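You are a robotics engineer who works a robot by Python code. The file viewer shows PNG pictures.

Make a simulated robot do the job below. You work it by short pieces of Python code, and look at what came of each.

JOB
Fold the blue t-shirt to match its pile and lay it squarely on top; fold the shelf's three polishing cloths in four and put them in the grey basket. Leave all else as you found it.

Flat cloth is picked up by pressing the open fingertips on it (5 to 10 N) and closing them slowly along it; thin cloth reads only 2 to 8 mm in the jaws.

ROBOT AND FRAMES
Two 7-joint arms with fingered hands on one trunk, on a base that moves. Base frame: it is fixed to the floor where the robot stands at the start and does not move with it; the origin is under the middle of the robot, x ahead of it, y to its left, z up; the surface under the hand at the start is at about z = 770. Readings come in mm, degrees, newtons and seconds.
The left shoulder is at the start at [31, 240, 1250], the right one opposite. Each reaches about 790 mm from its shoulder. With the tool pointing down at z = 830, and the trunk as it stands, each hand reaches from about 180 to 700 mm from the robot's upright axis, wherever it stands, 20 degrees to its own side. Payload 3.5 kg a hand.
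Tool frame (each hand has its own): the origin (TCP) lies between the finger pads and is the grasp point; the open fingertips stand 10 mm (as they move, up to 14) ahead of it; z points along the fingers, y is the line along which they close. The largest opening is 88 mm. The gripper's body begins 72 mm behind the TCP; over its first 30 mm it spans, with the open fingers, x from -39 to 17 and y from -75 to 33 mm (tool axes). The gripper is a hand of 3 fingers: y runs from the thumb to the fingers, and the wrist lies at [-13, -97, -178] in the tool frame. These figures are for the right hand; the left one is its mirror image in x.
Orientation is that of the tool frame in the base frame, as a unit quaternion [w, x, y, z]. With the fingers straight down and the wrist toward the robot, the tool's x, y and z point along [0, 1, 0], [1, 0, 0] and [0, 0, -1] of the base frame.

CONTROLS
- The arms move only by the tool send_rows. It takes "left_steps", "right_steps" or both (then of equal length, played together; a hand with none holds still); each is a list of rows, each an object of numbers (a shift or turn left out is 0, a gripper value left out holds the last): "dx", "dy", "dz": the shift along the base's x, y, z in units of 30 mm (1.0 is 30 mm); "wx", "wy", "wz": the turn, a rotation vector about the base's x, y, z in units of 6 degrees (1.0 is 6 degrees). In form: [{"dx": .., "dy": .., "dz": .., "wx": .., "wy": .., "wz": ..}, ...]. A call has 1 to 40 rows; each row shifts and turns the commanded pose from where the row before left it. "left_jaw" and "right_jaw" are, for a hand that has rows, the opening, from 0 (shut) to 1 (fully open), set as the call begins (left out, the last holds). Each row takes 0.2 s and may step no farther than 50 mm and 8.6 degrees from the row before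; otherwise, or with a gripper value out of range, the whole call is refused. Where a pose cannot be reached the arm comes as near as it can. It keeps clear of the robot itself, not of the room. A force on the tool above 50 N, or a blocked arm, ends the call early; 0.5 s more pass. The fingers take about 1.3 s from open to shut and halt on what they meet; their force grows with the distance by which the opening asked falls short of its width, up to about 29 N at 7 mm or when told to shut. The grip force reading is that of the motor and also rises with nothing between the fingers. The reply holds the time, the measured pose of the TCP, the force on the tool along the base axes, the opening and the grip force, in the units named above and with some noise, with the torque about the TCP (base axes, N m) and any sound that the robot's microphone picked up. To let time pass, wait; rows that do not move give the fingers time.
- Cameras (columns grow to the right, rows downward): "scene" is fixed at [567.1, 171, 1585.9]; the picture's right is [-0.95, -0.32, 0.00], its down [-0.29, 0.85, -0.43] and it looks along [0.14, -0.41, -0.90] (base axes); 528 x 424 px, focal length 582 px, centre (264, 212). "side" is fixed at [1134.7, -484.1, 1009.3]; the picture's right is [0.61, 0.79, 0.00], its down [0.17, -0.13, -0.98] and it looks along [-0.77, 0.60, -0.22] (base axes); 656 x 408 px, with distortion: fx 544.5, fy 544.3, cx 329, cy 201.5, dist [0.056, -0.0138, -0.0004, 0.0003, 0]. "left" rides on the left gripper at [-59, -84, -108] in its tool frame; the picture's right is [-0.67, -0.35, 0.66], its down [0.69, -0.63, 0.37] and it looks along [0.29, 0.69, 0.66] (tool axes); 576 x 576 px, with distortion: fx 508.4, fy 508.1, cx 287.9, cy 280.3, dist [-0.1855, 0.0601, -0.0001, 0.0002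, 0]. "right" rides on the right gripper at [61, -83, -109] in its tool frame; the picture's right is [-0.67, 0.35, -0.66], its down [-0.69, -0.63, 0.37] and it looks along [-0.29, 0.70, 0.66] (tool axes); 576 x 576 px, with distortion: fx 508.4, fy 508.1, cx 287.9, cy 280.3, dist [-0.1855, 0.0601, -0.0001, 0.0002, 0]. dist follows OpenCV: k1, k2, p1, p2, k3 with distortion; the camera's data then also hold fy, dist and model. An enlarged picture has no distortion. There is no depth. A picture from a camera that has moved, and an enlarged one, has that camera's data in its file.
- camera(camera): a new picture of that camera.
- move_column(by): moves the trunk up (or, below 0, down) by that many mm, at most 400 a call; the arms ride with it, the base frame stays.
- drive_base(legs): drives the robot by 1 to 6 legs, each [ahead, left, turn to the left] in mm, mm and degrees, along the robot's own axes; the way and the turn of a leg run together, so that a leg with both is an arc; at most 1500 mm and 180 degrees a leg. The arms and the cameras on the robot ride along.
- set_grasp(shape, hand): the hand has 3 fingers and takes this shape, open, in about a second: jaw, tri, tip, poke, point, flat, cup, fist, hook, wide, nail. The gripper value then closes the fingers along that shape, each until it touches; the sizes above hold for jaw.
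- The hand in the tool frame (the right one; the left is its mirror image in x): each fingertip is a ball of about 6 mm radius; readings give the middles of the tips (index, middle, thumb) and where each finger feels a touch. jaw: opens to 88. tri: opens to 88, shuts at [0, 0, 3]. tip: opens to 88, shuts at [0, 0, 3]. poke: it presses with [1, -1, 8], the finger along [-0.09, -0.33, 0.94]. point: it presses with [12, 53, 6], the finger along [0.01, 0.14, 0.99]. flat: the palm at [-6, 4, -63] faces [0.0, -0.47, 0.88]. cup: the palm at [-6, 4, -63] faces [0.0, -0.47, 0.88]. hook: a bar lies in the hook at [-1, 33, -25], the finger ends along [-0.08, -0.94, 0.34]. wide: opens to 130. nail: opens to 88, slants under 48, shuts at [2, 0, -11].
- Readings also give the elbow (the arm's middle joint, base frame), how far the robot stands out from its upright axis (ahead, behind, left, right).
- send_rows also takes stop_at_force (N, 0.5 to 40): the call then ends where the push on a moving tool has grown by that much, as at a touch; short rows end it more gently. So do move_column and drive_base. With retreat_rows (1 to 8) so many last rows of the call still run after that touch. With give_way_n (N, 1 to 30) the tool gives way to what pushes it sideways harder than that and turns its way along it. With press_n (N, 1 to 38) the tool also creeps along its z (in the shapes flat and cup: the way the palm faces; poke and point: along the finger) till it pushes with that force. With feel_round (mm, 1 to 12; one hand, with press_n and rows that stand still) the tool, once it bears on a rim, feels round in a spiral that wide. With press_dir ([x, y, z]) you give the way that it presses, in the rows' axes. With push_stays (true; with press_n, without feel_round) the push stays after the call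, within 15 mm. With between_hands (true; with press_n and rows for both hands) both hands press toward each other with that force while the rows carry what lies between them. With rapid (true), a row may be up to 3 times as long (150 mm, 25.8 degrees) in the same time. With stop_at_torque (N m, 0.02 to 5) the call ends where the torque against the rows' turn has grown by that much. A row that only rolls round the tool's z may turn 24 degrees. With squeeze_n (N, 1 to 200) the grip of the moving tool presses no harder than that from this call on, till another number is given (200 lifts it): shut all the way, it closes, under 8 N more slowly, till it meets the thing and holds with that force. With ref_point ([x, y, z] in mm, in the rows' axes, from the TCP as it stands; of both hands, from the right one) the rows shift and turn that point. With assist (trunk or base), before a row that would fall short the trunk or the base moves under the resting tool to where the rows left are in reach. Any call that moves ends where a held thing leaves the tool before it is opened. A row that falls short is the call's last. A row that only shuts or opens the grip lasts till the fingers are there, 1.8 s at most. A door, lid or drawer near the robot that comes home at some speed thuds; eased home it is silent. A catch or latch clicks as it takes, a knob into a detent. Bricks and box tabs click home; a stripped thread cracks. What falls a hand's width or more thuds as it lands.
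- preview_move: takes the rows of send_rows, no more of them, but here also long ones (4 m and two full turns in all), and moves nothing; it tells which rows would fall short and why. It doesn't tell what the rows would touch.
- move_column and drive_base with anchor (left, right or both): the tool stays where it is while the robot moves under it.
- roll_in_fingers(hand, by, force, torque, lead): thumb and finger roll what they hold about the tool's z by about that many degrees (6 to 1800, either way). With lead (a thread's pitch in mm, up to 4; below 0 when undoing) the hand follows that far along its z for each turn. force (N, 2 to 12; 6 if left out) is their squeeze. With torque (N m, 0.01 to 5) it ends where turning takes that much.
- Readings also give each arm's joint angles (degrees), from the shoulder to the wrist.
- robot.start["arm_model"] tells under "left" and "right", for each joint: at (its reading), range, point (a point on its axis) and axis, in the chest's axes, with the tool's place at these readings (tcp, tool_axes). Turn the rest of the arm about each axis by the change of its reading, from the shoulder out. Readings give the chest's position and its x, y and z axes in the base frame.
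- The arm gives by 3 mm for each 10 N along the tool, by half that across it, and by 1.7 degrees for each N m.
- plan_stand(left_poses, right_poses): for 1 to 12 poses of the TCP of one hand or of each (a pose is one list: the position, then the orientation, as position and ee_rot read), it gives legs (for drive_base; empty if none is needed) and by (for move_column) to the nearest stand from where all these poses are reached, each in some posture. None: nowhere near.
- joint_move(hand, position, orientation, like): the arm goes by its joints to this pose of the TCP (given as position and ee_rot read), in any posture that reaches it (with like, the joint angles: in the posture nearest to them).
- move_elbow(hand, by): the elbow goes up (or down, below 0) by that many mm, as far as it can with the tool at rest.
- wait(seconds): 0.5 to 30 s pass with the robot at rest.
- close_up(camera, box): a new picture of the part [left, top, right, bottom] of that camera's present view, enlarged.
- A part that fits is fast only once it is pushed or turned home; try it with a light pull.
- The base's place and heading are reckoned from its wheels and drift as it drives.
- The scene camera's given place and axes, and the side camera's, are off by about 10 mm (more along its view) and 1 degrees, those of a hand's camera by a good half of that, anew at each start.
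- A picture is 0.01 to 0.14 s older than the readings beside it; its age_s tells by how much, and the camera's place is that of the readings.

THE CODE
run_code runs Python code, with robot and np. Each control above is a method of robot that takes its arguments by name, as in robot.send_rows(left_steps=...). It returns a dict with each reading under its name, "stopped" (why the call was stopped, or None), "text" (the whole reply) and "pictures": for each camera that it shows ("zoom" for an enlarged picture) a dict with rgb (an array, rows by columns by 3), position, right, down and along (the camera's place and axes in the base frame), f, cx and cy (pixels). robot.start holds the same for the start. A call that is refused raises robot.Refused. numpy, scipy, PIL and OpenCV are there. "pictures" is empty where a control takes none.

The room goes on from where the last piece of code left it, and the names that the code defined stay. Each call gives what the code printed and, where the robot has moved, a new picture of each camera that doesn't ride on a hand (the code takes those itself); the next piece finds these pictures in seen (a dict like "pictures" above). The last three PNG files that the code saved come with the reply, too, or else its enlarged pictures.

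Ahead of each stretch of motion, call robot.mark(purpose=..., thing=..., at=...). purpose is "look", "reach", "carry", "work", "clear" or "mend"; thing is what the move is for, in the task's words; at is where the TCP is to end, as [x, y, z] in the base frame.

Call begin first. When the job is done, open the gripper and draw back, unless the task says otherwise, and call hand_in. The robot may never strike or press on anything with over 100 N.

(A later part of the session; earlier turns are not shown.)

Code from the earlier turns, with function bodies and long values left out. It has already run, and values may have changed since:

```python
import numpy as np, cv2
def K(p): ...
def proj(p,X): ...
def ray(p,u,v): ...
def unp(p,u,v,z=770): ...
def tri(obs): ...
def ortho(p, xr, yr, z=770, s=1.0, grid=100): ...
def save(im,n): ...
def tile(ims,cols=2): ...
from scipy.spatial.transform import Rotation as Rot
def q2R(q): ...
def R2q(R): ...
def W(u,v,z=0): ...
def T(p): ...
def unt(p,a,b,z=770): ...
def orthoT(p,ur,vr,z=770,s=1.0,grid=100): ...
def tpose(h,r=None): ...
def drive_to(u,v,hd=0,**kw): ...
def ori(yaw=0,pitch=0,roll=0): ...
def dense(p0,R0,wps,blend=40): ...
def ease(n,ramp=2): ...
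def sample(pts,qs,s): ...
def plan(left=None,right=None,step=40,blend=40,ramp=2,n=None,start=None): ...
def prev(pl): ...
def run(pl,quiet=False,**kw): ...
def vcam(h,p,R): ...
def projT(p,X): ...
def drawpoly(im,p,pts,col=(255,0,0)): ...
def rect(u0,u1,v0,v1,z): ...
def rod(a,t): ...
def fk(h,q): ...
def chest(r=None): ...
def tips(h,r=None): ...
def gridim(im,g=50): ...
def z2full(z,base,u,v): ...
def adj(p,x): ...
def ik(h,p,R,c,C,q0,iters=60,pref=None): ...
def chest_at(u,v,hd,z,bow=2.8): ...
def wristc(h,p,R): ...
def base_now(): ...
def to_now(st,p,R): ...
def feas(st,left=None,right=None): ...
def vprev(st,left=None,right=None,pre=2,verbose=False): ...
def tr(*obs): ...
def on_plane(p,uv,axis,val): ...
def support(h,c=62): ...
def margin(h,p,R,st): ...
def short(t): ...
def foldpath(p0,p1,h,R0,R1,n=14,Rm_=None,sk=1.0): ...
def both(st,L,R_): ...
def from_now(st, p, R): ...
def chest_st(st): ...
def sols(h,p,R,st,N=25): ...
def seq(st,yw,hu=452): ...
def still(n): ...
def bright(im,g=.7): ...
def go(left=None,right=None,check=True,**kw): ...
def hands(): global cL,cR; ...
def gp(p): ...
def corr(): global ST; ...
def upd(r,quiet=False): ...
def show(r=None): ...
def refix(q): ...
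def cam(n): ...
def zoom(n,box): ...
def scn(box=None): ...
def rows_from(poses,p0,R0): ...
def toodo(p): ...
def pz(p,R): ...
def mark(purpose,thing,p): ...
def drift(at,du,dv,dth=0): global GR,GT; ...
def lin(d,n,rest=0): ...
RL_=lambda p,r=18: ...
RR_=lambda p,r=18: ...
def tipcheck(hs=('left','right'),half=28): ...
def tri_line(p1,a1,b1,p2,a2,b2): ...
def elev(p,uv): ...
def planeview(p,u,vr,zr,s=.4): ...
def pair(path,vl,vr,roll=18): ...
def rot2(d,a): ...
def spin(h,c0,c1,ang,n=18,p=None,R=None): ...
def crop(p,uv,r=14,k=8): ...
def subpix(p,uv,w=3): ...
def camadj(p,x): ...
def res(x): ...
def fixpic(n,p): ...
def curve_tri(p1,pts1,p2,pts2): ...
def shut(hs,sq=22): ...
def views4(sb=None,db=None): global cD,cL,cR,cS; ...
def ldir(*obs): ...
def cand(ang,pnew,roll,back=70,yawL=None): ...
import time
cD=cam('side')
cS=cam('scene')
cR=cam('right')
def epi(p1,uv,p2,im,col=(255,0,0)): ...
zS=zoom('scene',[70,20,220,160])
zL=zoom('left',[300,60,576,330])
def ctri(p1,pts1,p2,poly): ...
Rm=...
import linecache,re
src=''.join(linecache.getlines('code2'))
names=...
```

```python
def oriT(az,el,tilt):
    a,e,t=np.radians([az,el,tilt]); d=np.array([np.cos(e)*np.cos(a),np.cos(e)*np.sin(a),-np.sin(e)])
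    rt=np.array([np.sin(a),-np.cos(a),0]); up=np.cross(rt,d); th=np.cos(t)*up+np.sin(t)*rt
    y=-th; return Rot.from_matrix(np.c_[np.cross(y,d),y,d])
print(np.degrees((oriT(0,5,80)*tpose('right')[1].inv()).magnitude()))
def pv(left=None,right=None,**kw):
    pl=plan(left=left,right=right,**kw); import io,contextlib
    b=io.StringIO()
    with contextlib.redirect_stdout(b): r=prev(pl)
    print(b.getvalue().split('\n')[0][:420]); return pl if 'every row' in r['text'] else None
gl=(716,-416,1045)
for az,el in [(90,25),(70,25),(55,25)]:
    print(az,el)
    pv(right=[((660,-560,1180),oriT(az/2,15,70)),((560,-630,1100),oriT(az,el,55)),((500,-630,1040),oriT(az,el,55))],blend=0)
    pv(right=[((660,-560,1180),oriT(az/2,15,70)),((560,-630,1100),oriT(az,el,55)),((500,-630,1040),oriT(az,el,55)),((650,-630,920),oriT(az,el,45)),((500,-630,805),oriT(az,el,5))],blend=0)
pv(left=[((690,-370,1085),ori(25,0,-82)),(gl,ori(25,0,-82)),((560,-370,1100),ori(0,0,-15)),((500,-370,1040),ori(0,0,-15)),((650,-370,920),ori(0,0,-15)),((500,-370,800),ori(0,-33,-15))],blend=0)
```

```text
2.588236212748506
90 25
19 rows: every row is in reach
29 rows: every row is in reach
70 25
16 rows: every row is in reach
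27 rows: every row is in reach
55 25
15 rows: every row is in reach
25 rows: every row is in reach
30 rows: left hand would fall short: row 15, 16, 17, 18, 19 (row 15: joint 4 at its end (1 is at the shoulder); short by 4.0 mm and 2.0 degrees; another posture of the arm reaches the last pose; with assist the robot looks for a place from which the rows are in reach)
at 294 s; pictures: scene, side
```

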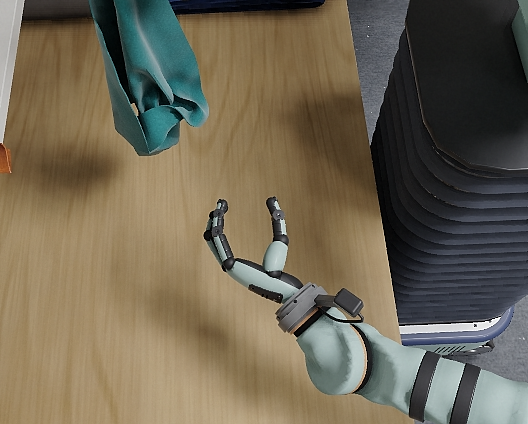

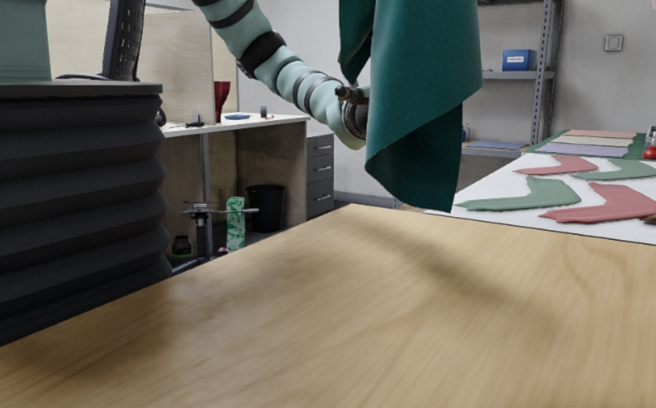

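```python
Rg=ori(25,0,-82); g=np.array([718,-418,1082.]); pre=g-55*Rg.apply([0,0,1])
pl=pv(left=[(pre,Rg)],step=30,ramp=2)
if pl:
    mark('reach','teal polishing cloth',pre)
    run({k:v+still(3) for k,v in pl.items()},left_jaw=0.25)
time.sleep(3)
cL=cam('left'); zS=zoom('scene',[70,20,220,160])
save(bright(tile([gridim(zS['rgb']),gridim(cL['rgb'])]),.6),'a.png'); print(tips('left'))
```

```text
8 rows: every row is in reach
t 296.5 stopped: None
  left p [ 695.  -368.4 1089.6] ypr [ 25.   -0.1 -82.2] F [ 1.5 -2.7  1.5] w 20.2 gf 0.0 elb [ 328.  -45. 1079.] q [15, 55, -29, 124, 4, -31, 151]
  right p [ 689.9 -449.7 1261.8] ypr [ 88.3  10.1 -84.8] F [ 2.5  1.4 -0.2] w 0.0 gf 29.0 elb [ 538. -819. 1270.] q [86, 34, -64, 120, 40, -82, 6]
  base [ 207. -514.] -1.6 chest [ 191. -514. 1254.] trav [-329.0, 126.0]
[[ 711.83796114 -364.378468   1093.60654123]
 [ 711.77382867 -363.92433033 1080.14104288]
 [ 680.13965031 -379.18861001 1088.56900379]]
at 298 s; pictures: scene, side, a.png
```

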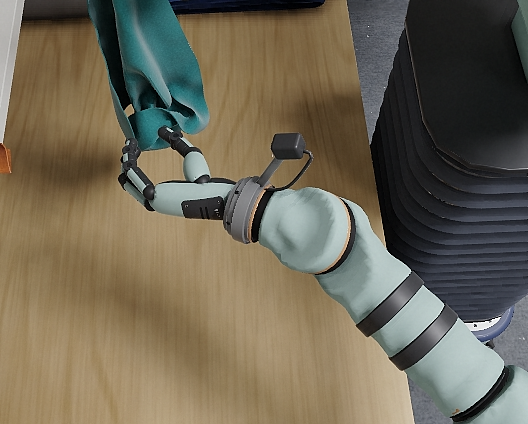

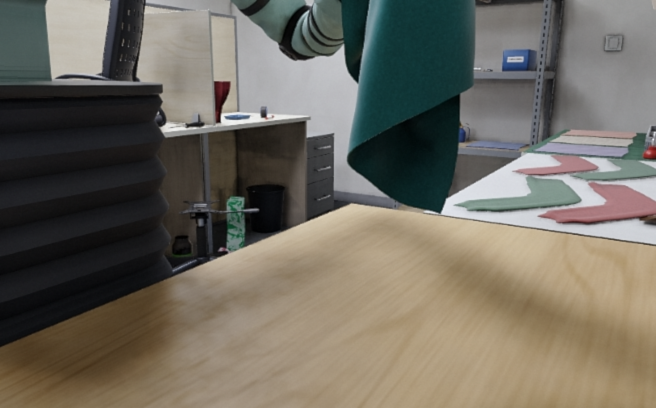

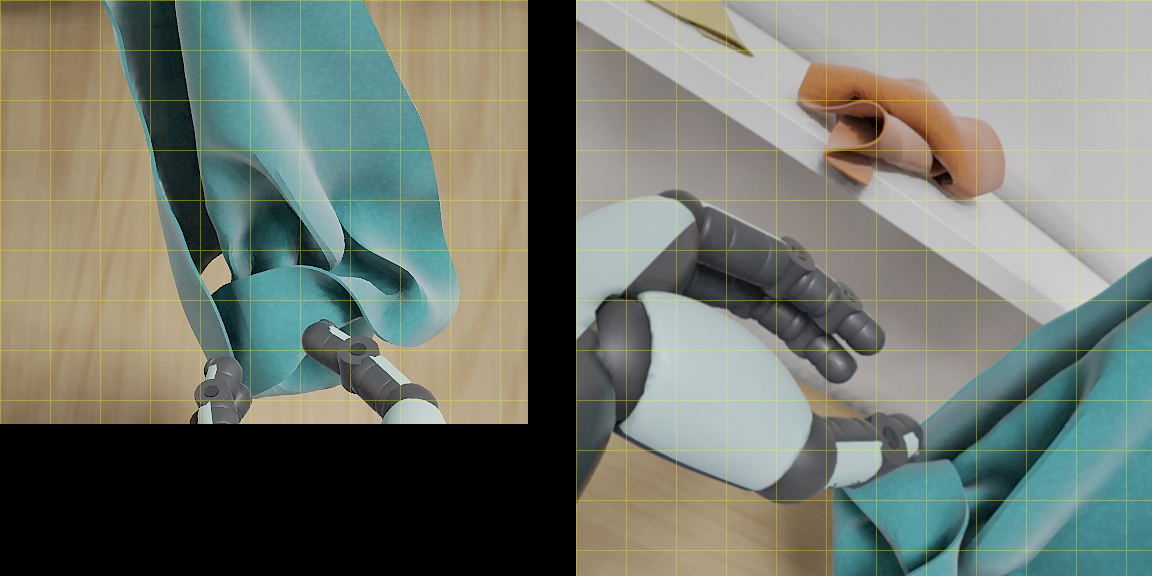

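```python
Eb=ctri(zS,[(228,350),(215,305),(198,265),(178,215),(158,165),(140,95)],cL,[(258,487),(300,465),(345,428),(385,393),(450,340),(510,303),(576,258)])
_=ctri(zS,[(218,290),(245,277),(280,266),(315,268)],cL,[(300,478),(345,463),(378,461),(390,490),(390,520)])
_=ctri(zS,[(208,210),(198,140)],cL,[(378,458),(420,410),(480,368),(576,303)])
```

```text
(228, 350) [ 725.6 -408.9 1040.8] 0.0 [307. 460.]
(215, 305) [ 724.7 -410.5 1068. ] 0.0 [352. 422.]
(198, 265) [ 726.4 -413.3 1088.8] 0.1 [392. 387.]
(178, 215) [ 728.2 -417.6 1111.9] 0.1 [441. 347.]
(158, 165) [ 731.  -424.7 1130.1] 0.0 [487. 317.]
(140, 95) [ 730.7 -432.  1156.6] 0.1 [552. 274.]
(218, 290) [ 728.4 -430.3 1049.5] 0.0 [360. 462.]
(245, 277) [ 715.1 -425.1 1064. ] 0.0 [378. 461.]
(280, 266) [ 703.  -432.  1060.3] 0.0 [390. 498.]
(315, 268) [ 689.6 -427.3 1063.2] 0.7 [390. 519.]
(208, 210) [ 720.7 -427.7 1101.1] 0.0 [446. 392.]
(198, 140) [ 717.  -431.4 1133.8] 0.0 [521. 340.]
at 298 s; pictures: none, as the robot has not moved
```

```python
Rg=ori(25,0,-82)
pl=pv(left=[((723,-422,1084),Rg),((721,-415,1043),Rg)],step=14,ramp=2,blend=6)
if pl:
    mark('reach','teal polishing cloth',(721,-415,1043))
    run({k:v+still(1) for k,v in pl.items()},left_jaw=0.29)
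time.sleep(1)
cL=cam('left'); zS=zoom('scene',[70,40,220,180])
save(bright(tile([gridim(zS['rgb']),gridim(cL['rgb'])]),.6),'a.png'); print(tips('left'))
```

```text
10 rows: every row is in reach
t 300.0 stopped: None
  left p [ 721.4 -415.4 1042.9] ypr [ 24.9  -0.1 -82.4] F [ 0.6 -4.3  2.8] w 23.8 gf 0.1 elb [ 348.  -99. 1033.] q [18, 41, -33, 113, -3, -28, 145]
  right p [ 690.1 -450.1 1261.8] ypr [ 88.3  10.1 -84.8] F [ 3.   3.  -0.2] w 0.0 gf 29.0 elb [ 538. -819. 1270.] q [86, 34, -64, 120, 40, -82, 6]
  base [ 207. -514.] -1.6 chest [ 192. -514. 1254.] trav [-329.0, 126.0]
[[ 739.73818375 -409.97964454 1047.40361496]
 [ 739.51889993 -409.91400047 1033.4997448 ]
 [ 705.58973517 -426.40627136 1042.81783362]]
at 301 s; pictures: scene, side, a.png
```

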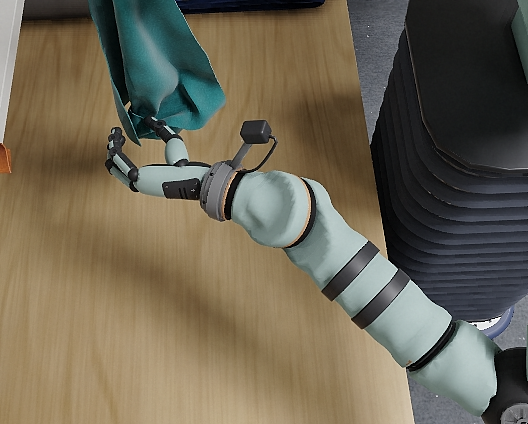

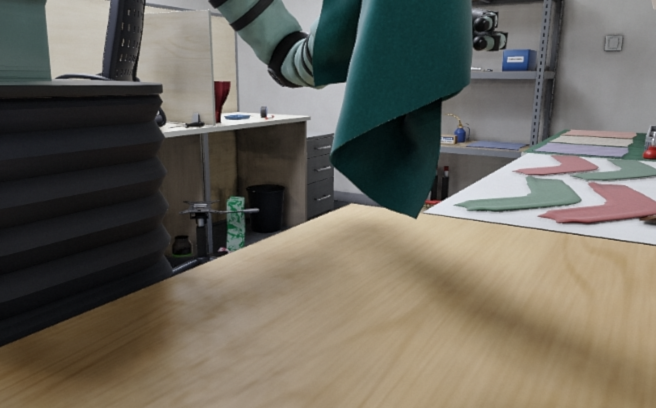

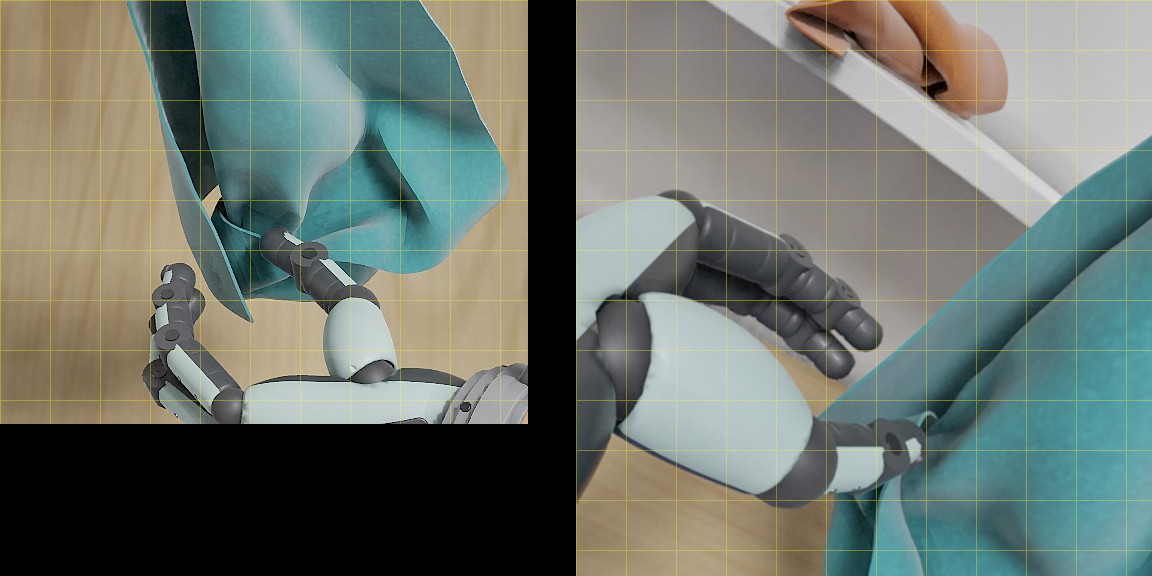

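```python
zS=zoom('scene',[100,85,180,155]); zL=zoom('left',[220,300,420,520])
im=bright(gridim(zS['rgb']),.6).copy(); p,R=tpose('left')
q=projT(zS,p)[0]; cv2.circle(im,(int(q[0]),int(q[1])),4,(255,0,0),-1)
im2=bright(gridim(zL['rgb']),.6).copy(); q=projT(zL,p)[0]; cv2.circle(im2,(int(q[0]),int(q[1])),4,(255,0,0),-1)
save(tile([im,im2]),'a.png')
```

```text
at 301 s; pictures: a.png
```

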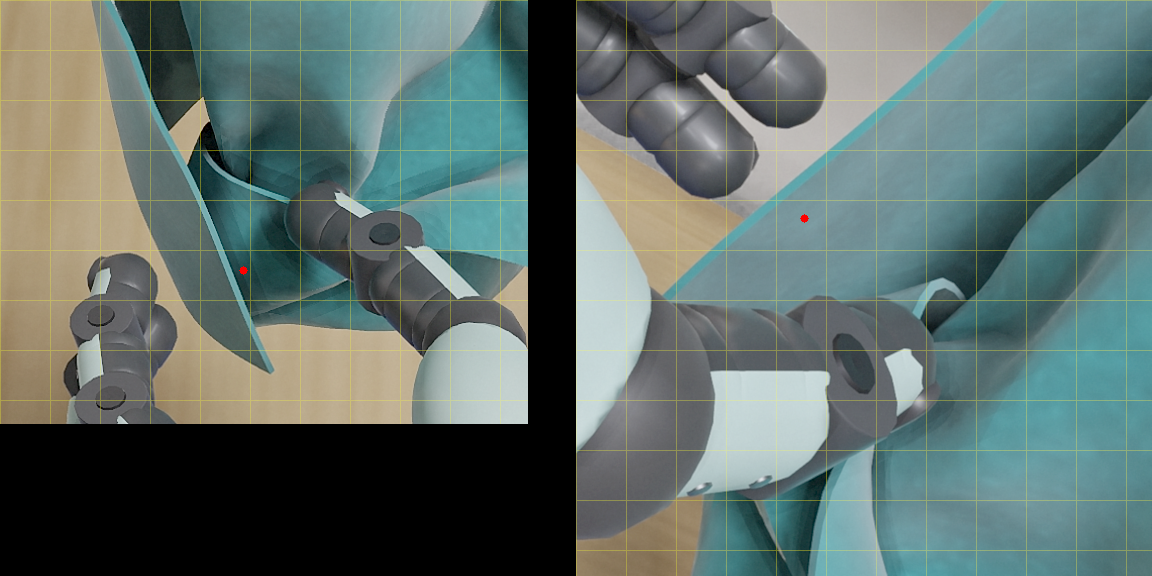

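```python
Eb=ctri(zS,[(270,370),(250,325),(232,275),(210,215),(187,165)],zL,[(50,325),(90,297),(150,243),(220,188),(310,112),(420,5)])
print(R.inv().apply(Eb-p).round(1))
Er=ctri(zS,[(205,150),(225,175),(255,188),(285,200)],zL,[(335,325),(345,300),(365,283),(385,293)]); print(R.inv().apply(Er-p).round(1))
```

```text
(270, 370) [ 720.6 -407.3 1020.2] 0.0 [ 65. 314.]
(250, 325) [ 722.2 -410.1 1032. ] 0.0 [139. 253.]
(232, 275) [ 723.  -412.9 1045.2] 0.0 [221. 187.]
(210, 215) [ 723.9 -415.7 1060.8] 0.1 [321. 102.]
(187, 165) [ 725.3 -417.4 1074.3] 0.1 [406.  18.]
[[ 23.5   2.6  -4.6]
 [ 11.4   2.9  -3. ]
 [ -2.1   2.5  -1.9]
 [-17.9   2.2  -1.1]
 [-31.6   2.7  -0.7]]
(205, 150) [ 730.9 -445.3 1038.7] 1.0 [385. 293.]
(225, 175) [ 726.1 -438.5 1041.3] 0.0 [369. 285.]
(255, 188) [ 719.7 -433.5 1043.6] 0.0 [355. 292.]
(285, 200) [ 713.9 -430.2 1043.8] 0.0 [339. 314.]
[[  0.   -4.   31.4]
 [ -1.5  -5.5  22.9]
 [ -2.8  -9.2  15.5]
 [ -2.3 -13.1  10.1]]
at 301 s; pictures: none, as the robot has not moved
```

```python
d=R.apply([-5,2,7.5])
upd(robot.send_rows(left_steps=lin(d,2,2),left_jaw=0,squeeze_n=25),True)
shut(['left'],25)
cL=cam('left'); zS=zoom('scene',[100,85,180,155]); zL=zoom('left',[220,300,420,520])
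save(bright(tile([zS['rgb'],zL['rgb']]),.6),'a.png')
```

```text
left w 0.0 gf 25.2 [[-4.7, 4.9, 4.5], [9.3, -2.9, 2.0], [-0.1, -3.3, 2.9]] t 302.7
at 303 s; pictures: scene, side, a.png
```

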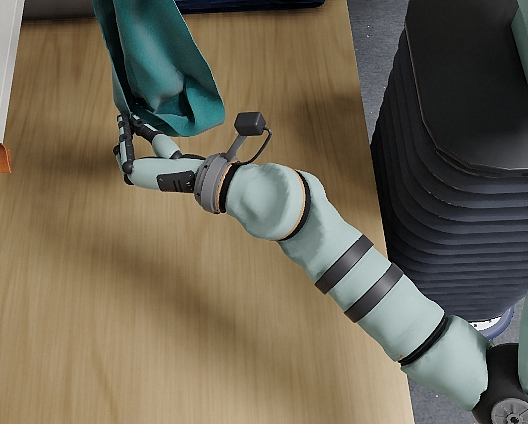

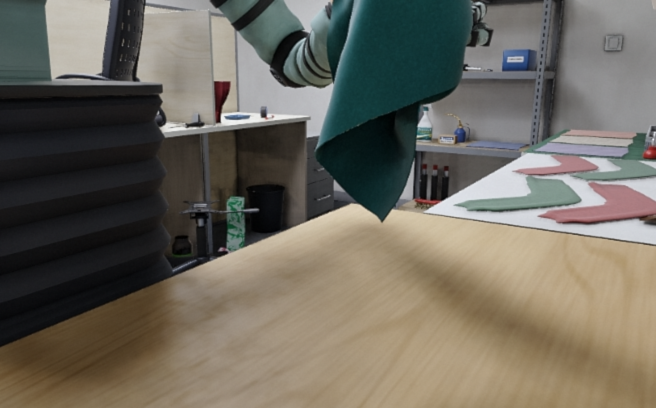

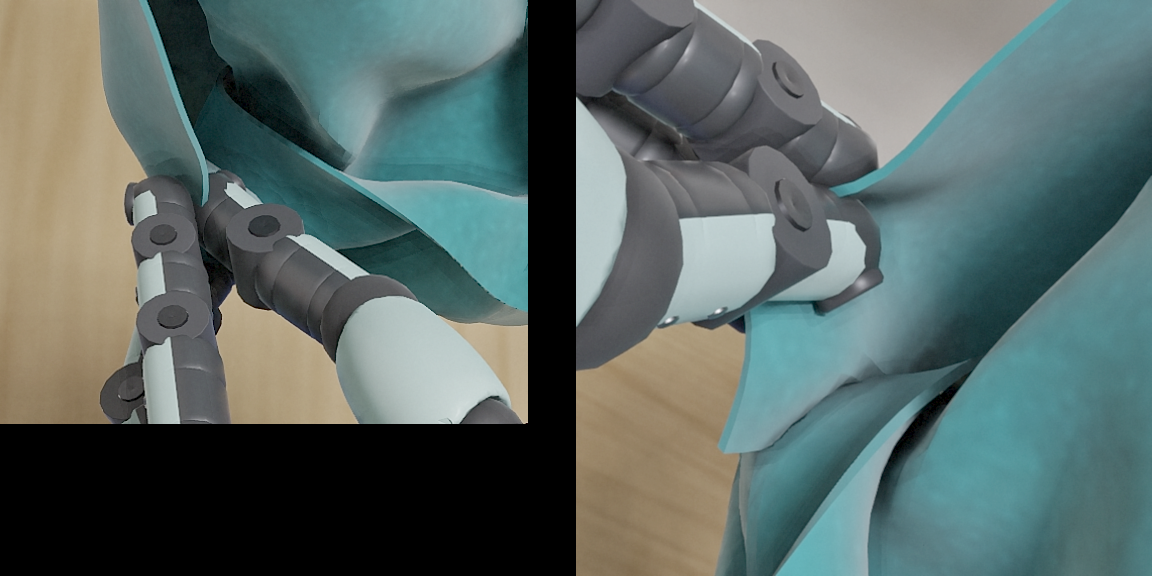

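```python
pl=pv(left=[((680,-365,1075),ori(12,0,-50)),((630,-375,1100),ori(0,0,-15))],right=[((665,-530,1195),oriT(38,15,72)),((630,-592,1100),oriT(78,25,62))],step=36,ramp=3)
if pl:
    mark('work','teal polishing cloth',(630,-375,1100))
    run({k:v+still(4) for k,v in pl.items()})
time.sleep(3)
views4()
```

```text
17 rows: every row is in reach
t 310.4 stopped: None
  left p [ 630.  -375.4 1100.1] ypr [  0.1   0.3 -14.9] F [-0.5 -1.6  0.4] w 0.0 gf 25.0 elb [ 442.  -45. 1298.] q [76, 75, -69, 135, 79, -78, 115]
  right p [ 630.1 -592.5 1100.3] ypr [-179.7   25.2  -62.3] F [ 0.5  2.7 -0.8] w 0.0 gf 28.9 elb [ 486. -884. 1394.] q [113, 54, -127, 96, -14, 69, -52]
  base [ 207. -514.] -1.6 chest [ 192. -515. 1253.] trav [-329.0, 126.0]
at 312 s; pictures: scene, side, h.png
```

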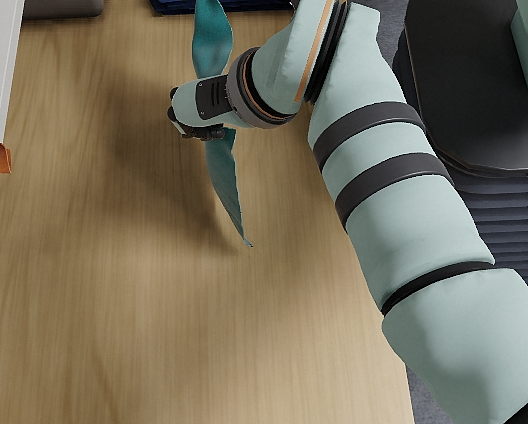

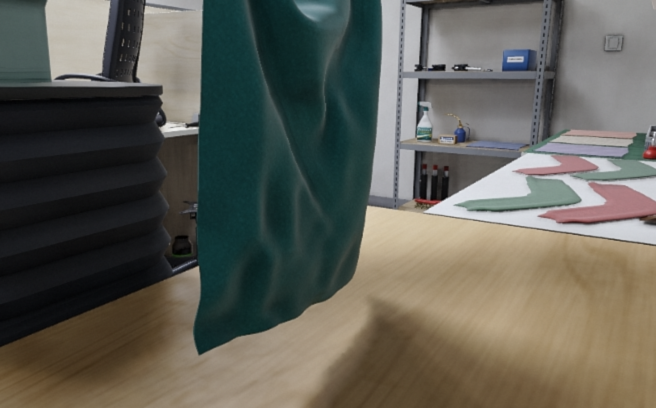

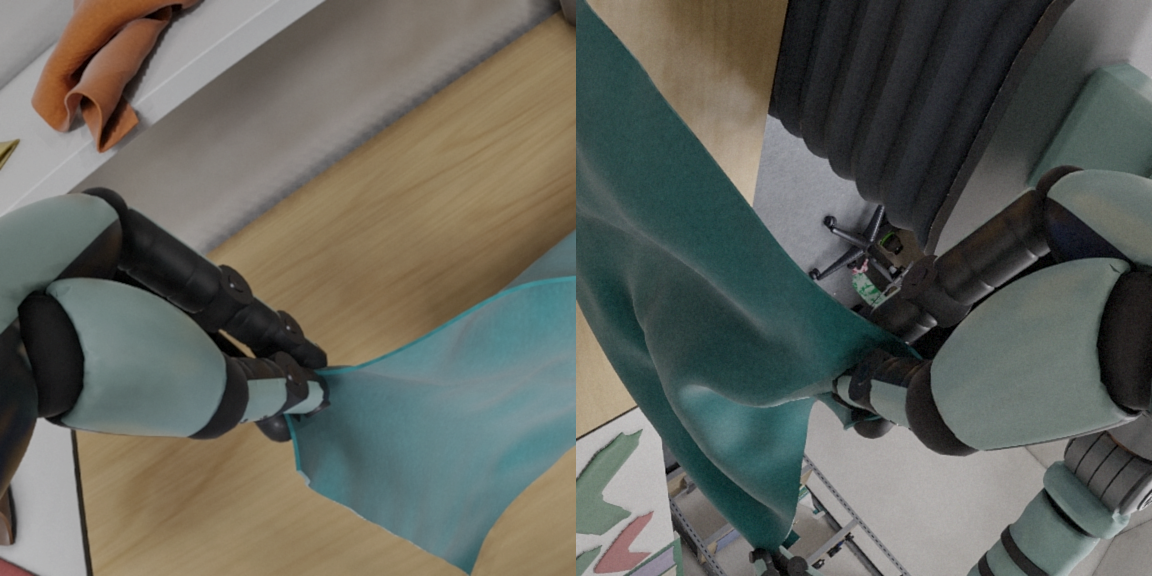

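```python
print('left-bottom',tr((cS,250,245),(cL,473,574)), tr((cS,250,245),(cD,355,273)))
print('right-bottom on planes',[on_plane(cD,(199,354),0,u).round() for u in (600,620,640)])
zS=zoom('scene',[150,0,300,260]); zL=zoom('left',[250,250,576,576]); zR=zoom('right',[100,280,360,576])
save(bright(tile([gridim(zS['rgb']),gridim(zL['rgb']),gridim(zR['rgb'])],3),.6),'a.png')
print(projT(cR,[on_plane(cD,(199,354),0,u) for u in (600,620,640)]), projT(cS,[on_plane(cD,(199,354),0,u) for u in (600,620,640)]))
```

```text
left-bottom (array([ 599. , -359.7,  811.1]), array([1.6, 1.6])) (array([ 603. , -363.7,  799.4]), array([2.6, 2.6]))
right-bottom on planes [array([ 600., -604.,  812.]), array([ 620., -624.,  826.]), array([ 640., -645.,  841.])]
[[   -15.93290487    -47.73997035]
 [-10000.         -10000.        ]
 [-10000.         -10000.        ]] [[243.26036449 108.07233435]
 [230.19590693  93.13800973]
 [216.99688853  78.04986508]]
at 312 s; pictures: a.png
```

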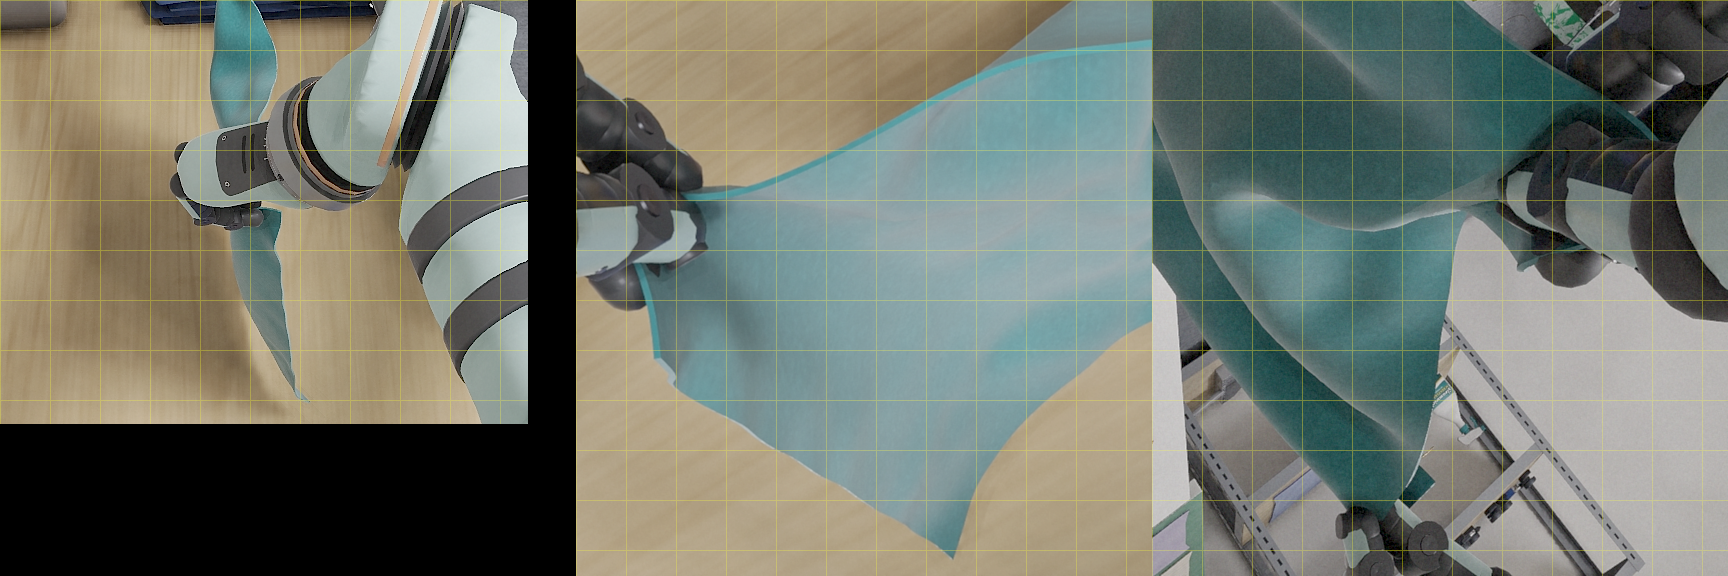

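```python
vl,vr=-365,-608
path=[(585,1078,62),(590,1050,58),(625,1020,50),(680,965,42),(735,918,35)]
LL=[((u,vl,z),ori(0,0,-15)) for u,z,t in path]; RRp=[((u,vr,z-6),oriT(78,25,t)) for u,z,t in path]
for p_,R_ in RRp: print((np.array(p_)+R_.apply([-13,-97,-178])).round(),(np.array(p_)+R_.apply([61,-83,-109])).round())
pl=pv(left=LL,right=RRp,step=24,ramp=2,blend=15)
pv(left=LL+[((690,vl,900),ori(0,-20,-15)),((600,vl,800),ori(0,-32,-15))],right=RRp+[((690,vr,900),oriT(78,25,25)),((600,vr,805),oriT(78,25,5))],step=40,ramp=2,blend=15)
```

```text
[ 634. -759. 1199.] [ 663. -732. 1105.]
[ 636. -756. 1176.] [ 669. -729. 1083.]
[ 662. -750. 1155.] [ 706. -723. 1066.]
[ 708. -744. 1107.] [ 760. -717. 1024.]
[ 753. -739. 1066.] [ 813. -711.  988.]
14 rows: every row is in reach
16 rows: every row is in reach
at 312 s; pictures: scene, side
```

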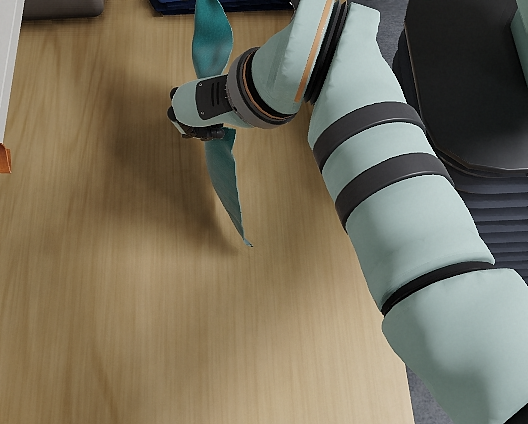

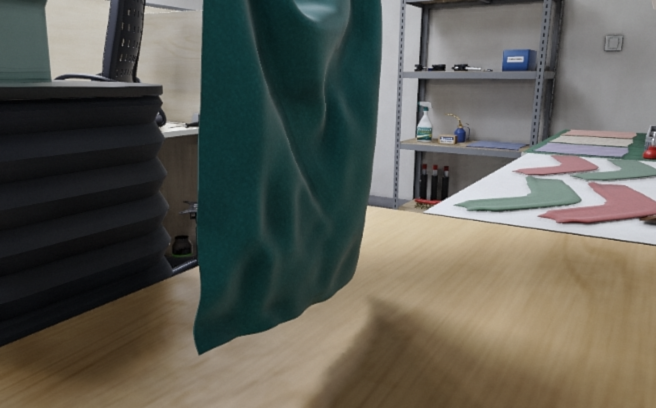

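```python
path=[(582,1078,60),(585,1052,52),(620,1022,42),(675,968,30),(728,922,20)]
LL=[((u,vl,z),ori(0,0,-15)) for u,z,t in path]; RRp=[((u,vr,z-6),oriT(74,25,t)) for u,z,t in path]
print((np.array(RRp[-1][0])+RRp[-1][1].apply([-13,-97,-178])).round())
pl=pv(left=LL,right=RRp,step=24,ramp=2,blend=12)
if pl:
    mark('work','teal polishing cloth',(728,vl,922))
    run({k:v+still(1) for k,v in pl.items()})
time.sleep(1)
views4()
```

```text
[ 715. -730. 1078.]
15 rows: every row is in reach
t 316.5 stopped: None
  left p [ 728.1 -364.   921.9] ypr [ -0.   -0.1 -14.8] F [ 0.4 -3.8 -0.8] w 0.0 gf 24.9 elb [ 434.  -95. 1104.] q [40, 48, -48, 102, 54, -69, 83]
  right p [ 727.8 -607.8  916.1] ypr [-146.3   58.4  -36. ] F [ 0.4  3.7 -1.6] w 0.0 gf 28.0 elb [ 530. -846. 1271.] q [90, 38, -122, 73, -31, 43, -69]
  base [ 207. -514.] -1.6 chest [ 193. -515. 1254.] trav [-329.0, 126.0]
at 317 s; pictures: scene, side, h.png
```

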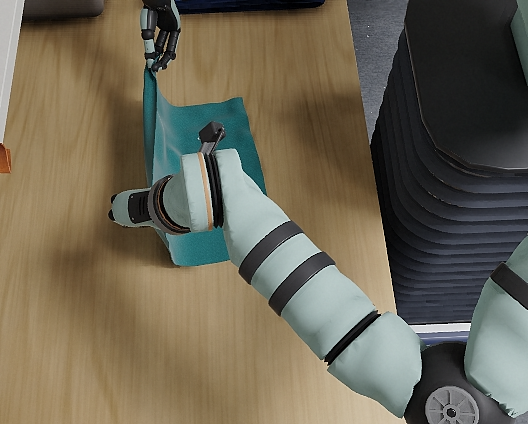

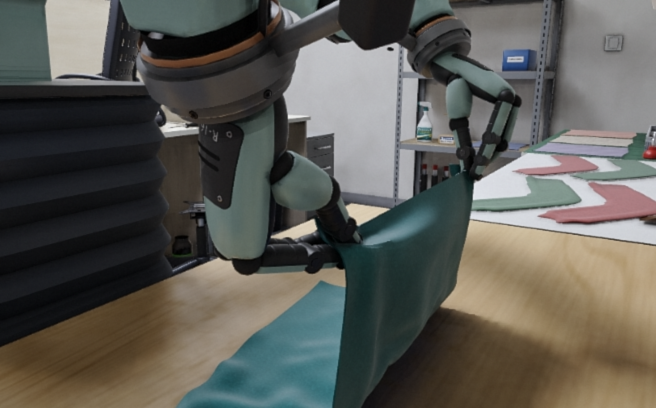

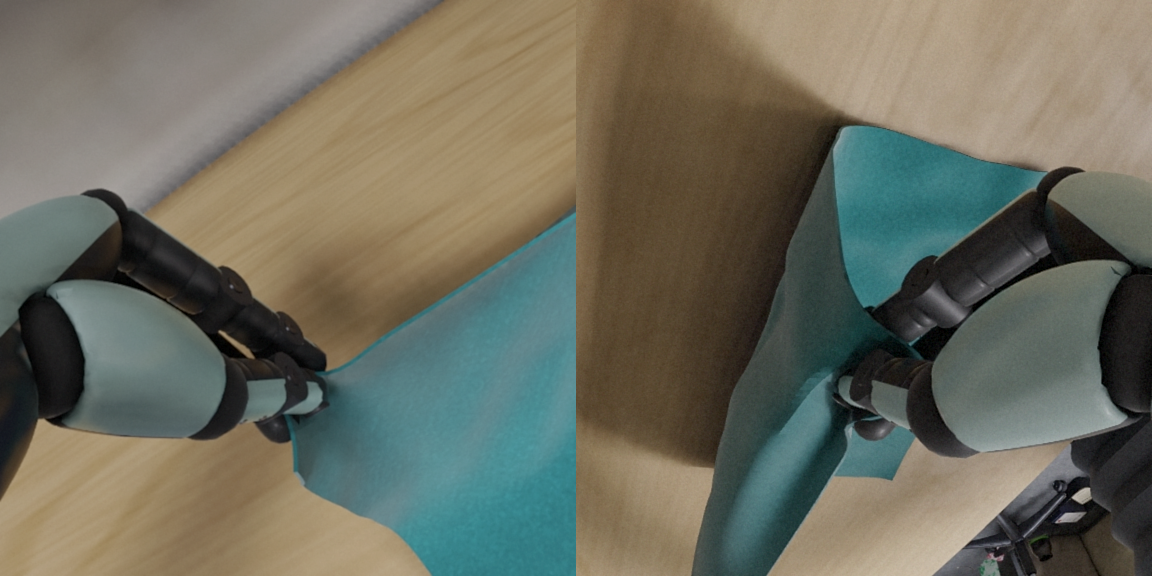

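```python
print('right-bottom',unt(cS,242,97,773).round(),'right side',unt(cS,172,106,775).round())
print('left-bottom',unt(cR,316,479,773).round(),unt(cD,322,281,773).round(),'left side',unt(cS,178,266,775).round(),unt(cS,229,261,773).round())
print('near edge',unt(cS,267,195,773).round(),unt(cS,255,145,773).round())
zR=zoom('right',[200,270,400,500]); zL=zoom('left',[240,330,400,520]); zS=zoom('scene',[120,30,200,110])
save(bright(tile([gridim(zR['rgb']),gridim(zL['rgb']),zS['rgb']],3),.6),'a.png')
print(tips('left'),tips('right'))
```

```text
right-bottom [ 602. -655.  773.] right side [ 723. -643.  775.]
left-bottom [ 555. -356.  773.] [ 551. -344.  773.] left side [ 711. -347.  775.] [ 634. -351.  773.]
near edge [ 570. -461.  773.] [ 584. -556.  773.]
[[ 732.31100438 -370.36037839  920.58822644]
 [ 720.72346247 -354.24741395  920.44245508]
 [ 725.31649086 -366.03050924  919.3276656 ]] [[ 732.44878763 -608.83892592  908.43046662]
 [ 722.47746596 -602.23234852  922.56326107]
 [ 728.01944397 -607.02021015  915.71834612]]
at 317 s; pictures: a.png
```

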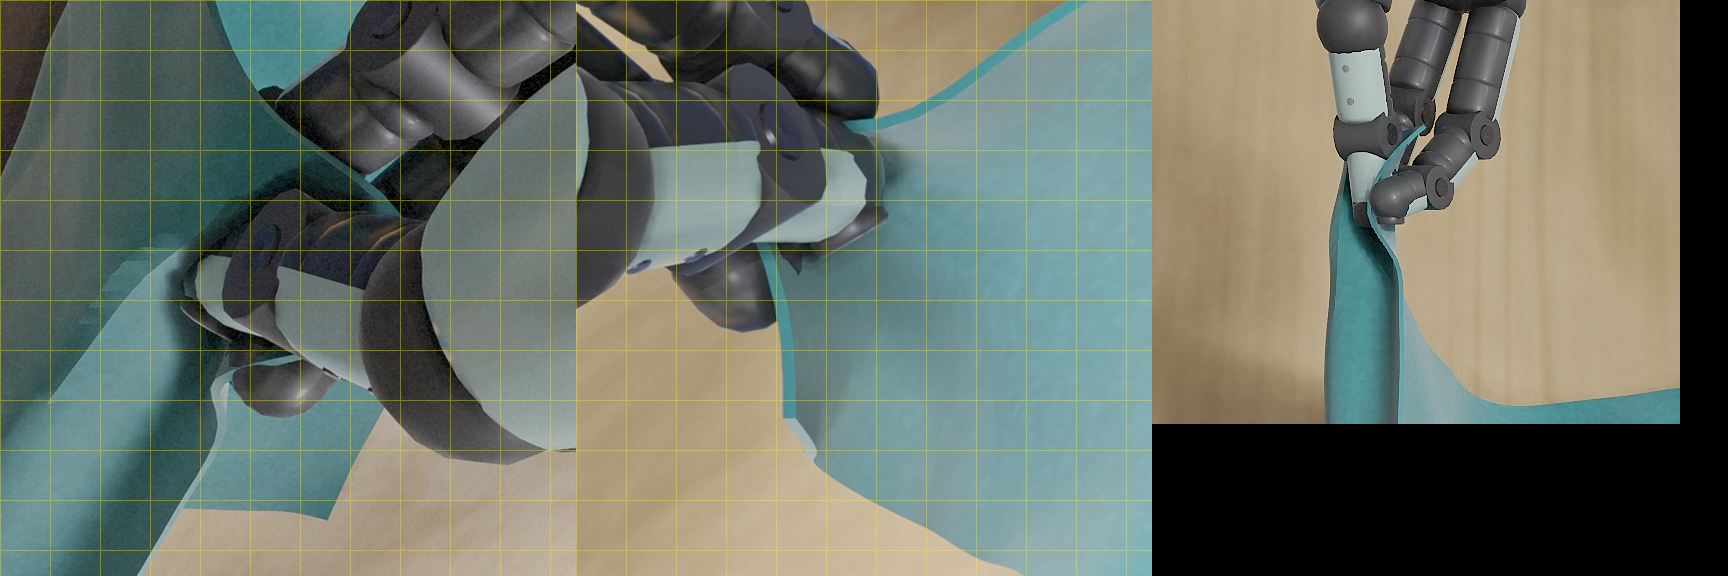

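```python
LL=[((726,-368,912),ori(2,-6,-15)),((680,-374,903),ori(5,-16,-15)),((618,-380,862),ori(8,-27,-15)),((576,-382,799),ori(9,-32,-15))]
RRp=[((752,-610,890),oriT(78,25,16)),((718,-616,882),oriT(82,25,12)),((657,-622,850),oriT(86,25,6)),((614,-625,803),oriT(88,25,0))]
for a,b in zip(LL,RRp): print(np.linalg.norm(np.array(a[0])-b[0]).round(),(np.array(b[0])+b[1].apply([-13,-97,-178])).round())
pl=pv(left=LL,right=RRp,step=22,ramp=2,blend=12)
if pl:
    mark('work','teal polishing cloth',(576,-382,799))
    run({k:v+still(1) for k,v in pl.items()})
views4()
```

```text
244.0 [ 741. -731. 1053.]
246.0 [ 709. -736. 1046.]
245.0 [ 646. -741. 1014.]
246.0 [ 597. -745.  966.]
14 rows: every row is in reach
t 319.9 stopped: None
  left p [ 575.2 -382.3  798.7] ypr [  9.  -31.8 -15.3] F [-0.1 -4.2  1.6] w 0.0 gf 25.1 elb [ 248. -125.  992.] q [1, 35, -56, 105, -42, -61, 124]
  right p [ 613.7 -624.7  802.8] ypr [-92.7  65.2  -0.6] F [ 1.3  3.6 -0.5] w 0.0 gf 29.3 elb [ 515. -873. 1211.] q [78, 40, -127, 88, -40, 12, -80]
  base [ 207. -514.] -1.6 chest [ 191. -515. 1254.] trav [-329.0, 126.0]
at 320 s; pictures: scene, side, h.png
```

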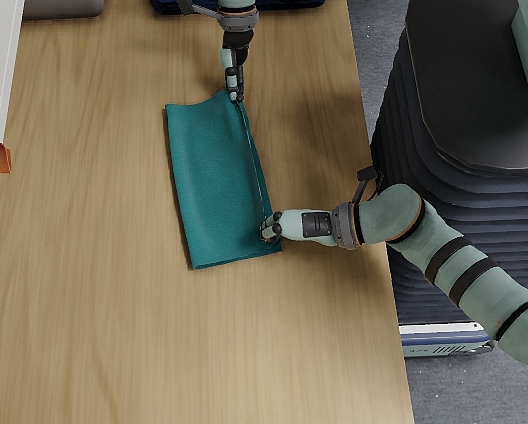

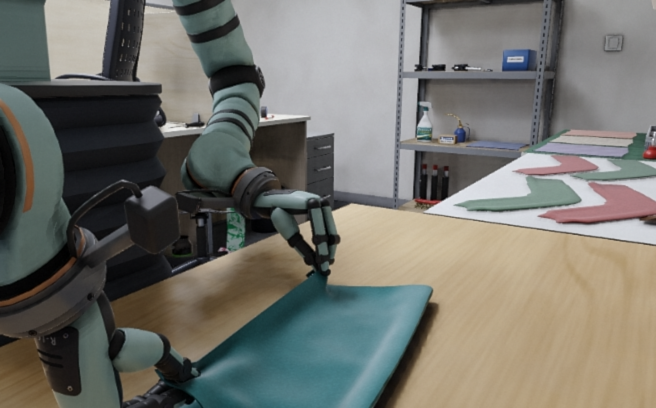

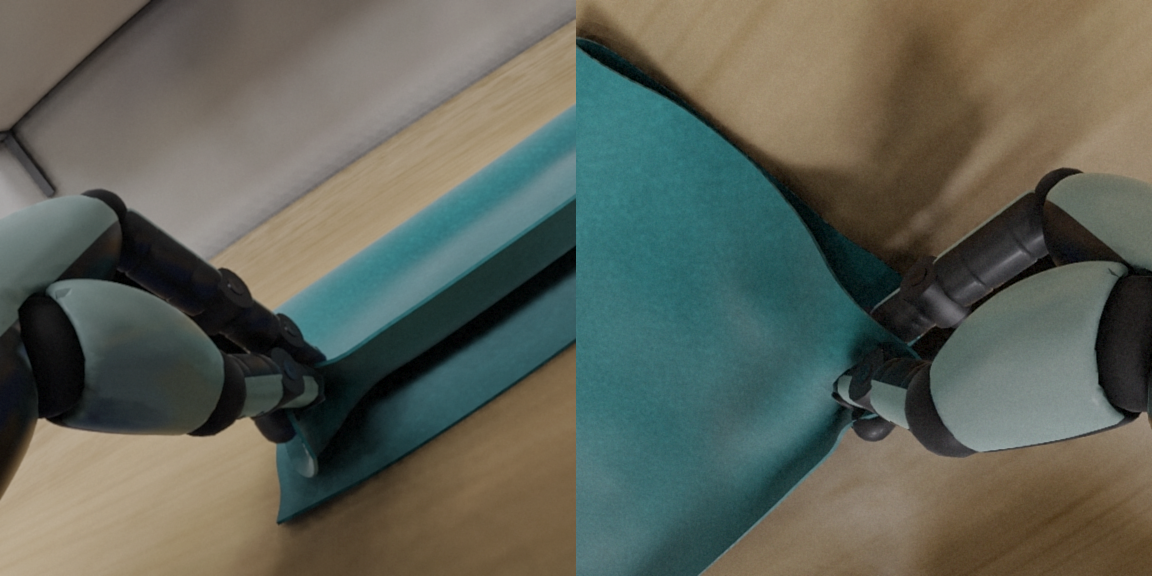

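```python
zS=zoom('scene',[140,70,310,285]); 
o=orthoT(zS,(520,780),(-690,-320),z=776,s=.5,grid=50); save(o if isinstance(o,np.ndarray) else o[0],'a.png')
print([unt(cS,*q,778).round() for q in [(165,105),(192,268),(281,251),(244,100)]])
```

```text
[array([ 735., -643.,  778.]), array([ 690., -342.,  778.]), array([ 554., -361.,  778.]), array([ 598., -645.,  778.])]
at 320 s; pictures: a.png
```

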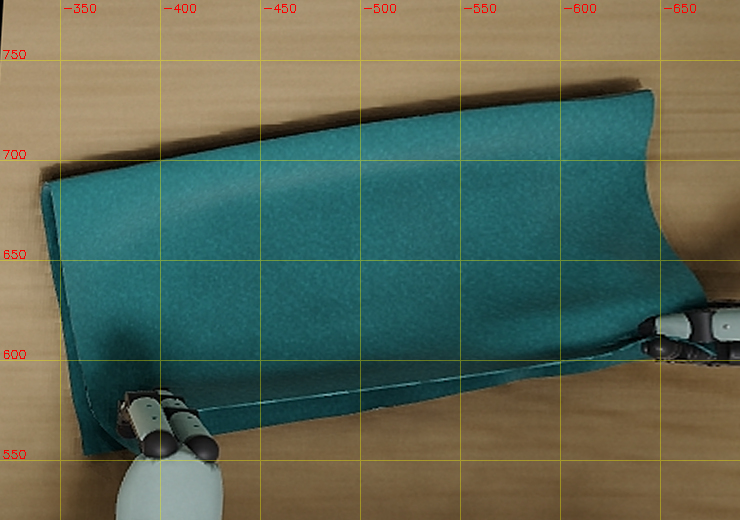

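```python
pL,RLl=tpose('left'); pR,RRr=tpose('right')
LL=[(pL+[-18,3,12],RLl),(pL+[-30,40,70],ori(5,-25,-20)),((560,-200,930),ori(0,-15,-25))]
RRp=[(pR+[0,-35,5],RRr),(pR+[5,-60,35],oriT(88,32,0)),((630,-660,890),ori(-45,25,5)),((640,-600,890),ori(25,0,8)),((647,-520,860),ori(99,0,0))]
a=pv(left=LL,step=40,blend=15); b=pv(right=RRp,step=45,blend=15,ramp=3)
if a and b:
    n=len(b['right_steps']); a=a['left_steps']; 
    mark('clear','teal polishing cloth',(647,-520,860))
    run(dict(left_steps=still(3)+a+still(n-len(a)),right_steps=still(3)+b['right_steps']),left_jaw=0.25,right_jaw=0.25,squeeze_n=200)
zS=zoom('scene',[130,70,320,285]); save(orthoT(zS,(510,780),(-690,-320),z=776,s=.5,grid=50),'a.png')
```

```text
9 rows: every row is in reach
30 rows: every row is in reach
t 327.6 stopped: None
  left p [ 560.3 -199.   930.1] ypr [  0.1 -15.  -24.7] F [-1.8 -3.9  1.5] w 23.8 gf 0.1 elb [ 243.   26. 1232.] q [-10, 89, -32, 126, -25, -20, 134]
  right p [ 647.2 -519.4  860. ] ypr [99.   0.  -0.1] F [0.4 0.1 0.2] w 22.8 gf 0.1 elb [ 544. -721. 1273.] q [98, 15, -140, 72, -139, -34, -114]
  base [ 207. -514.] -1.6 chest [ 191. -513. 1255.] trav [-329.0, 126.0]
at 328 s; pictures: scene, side, a.png
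```

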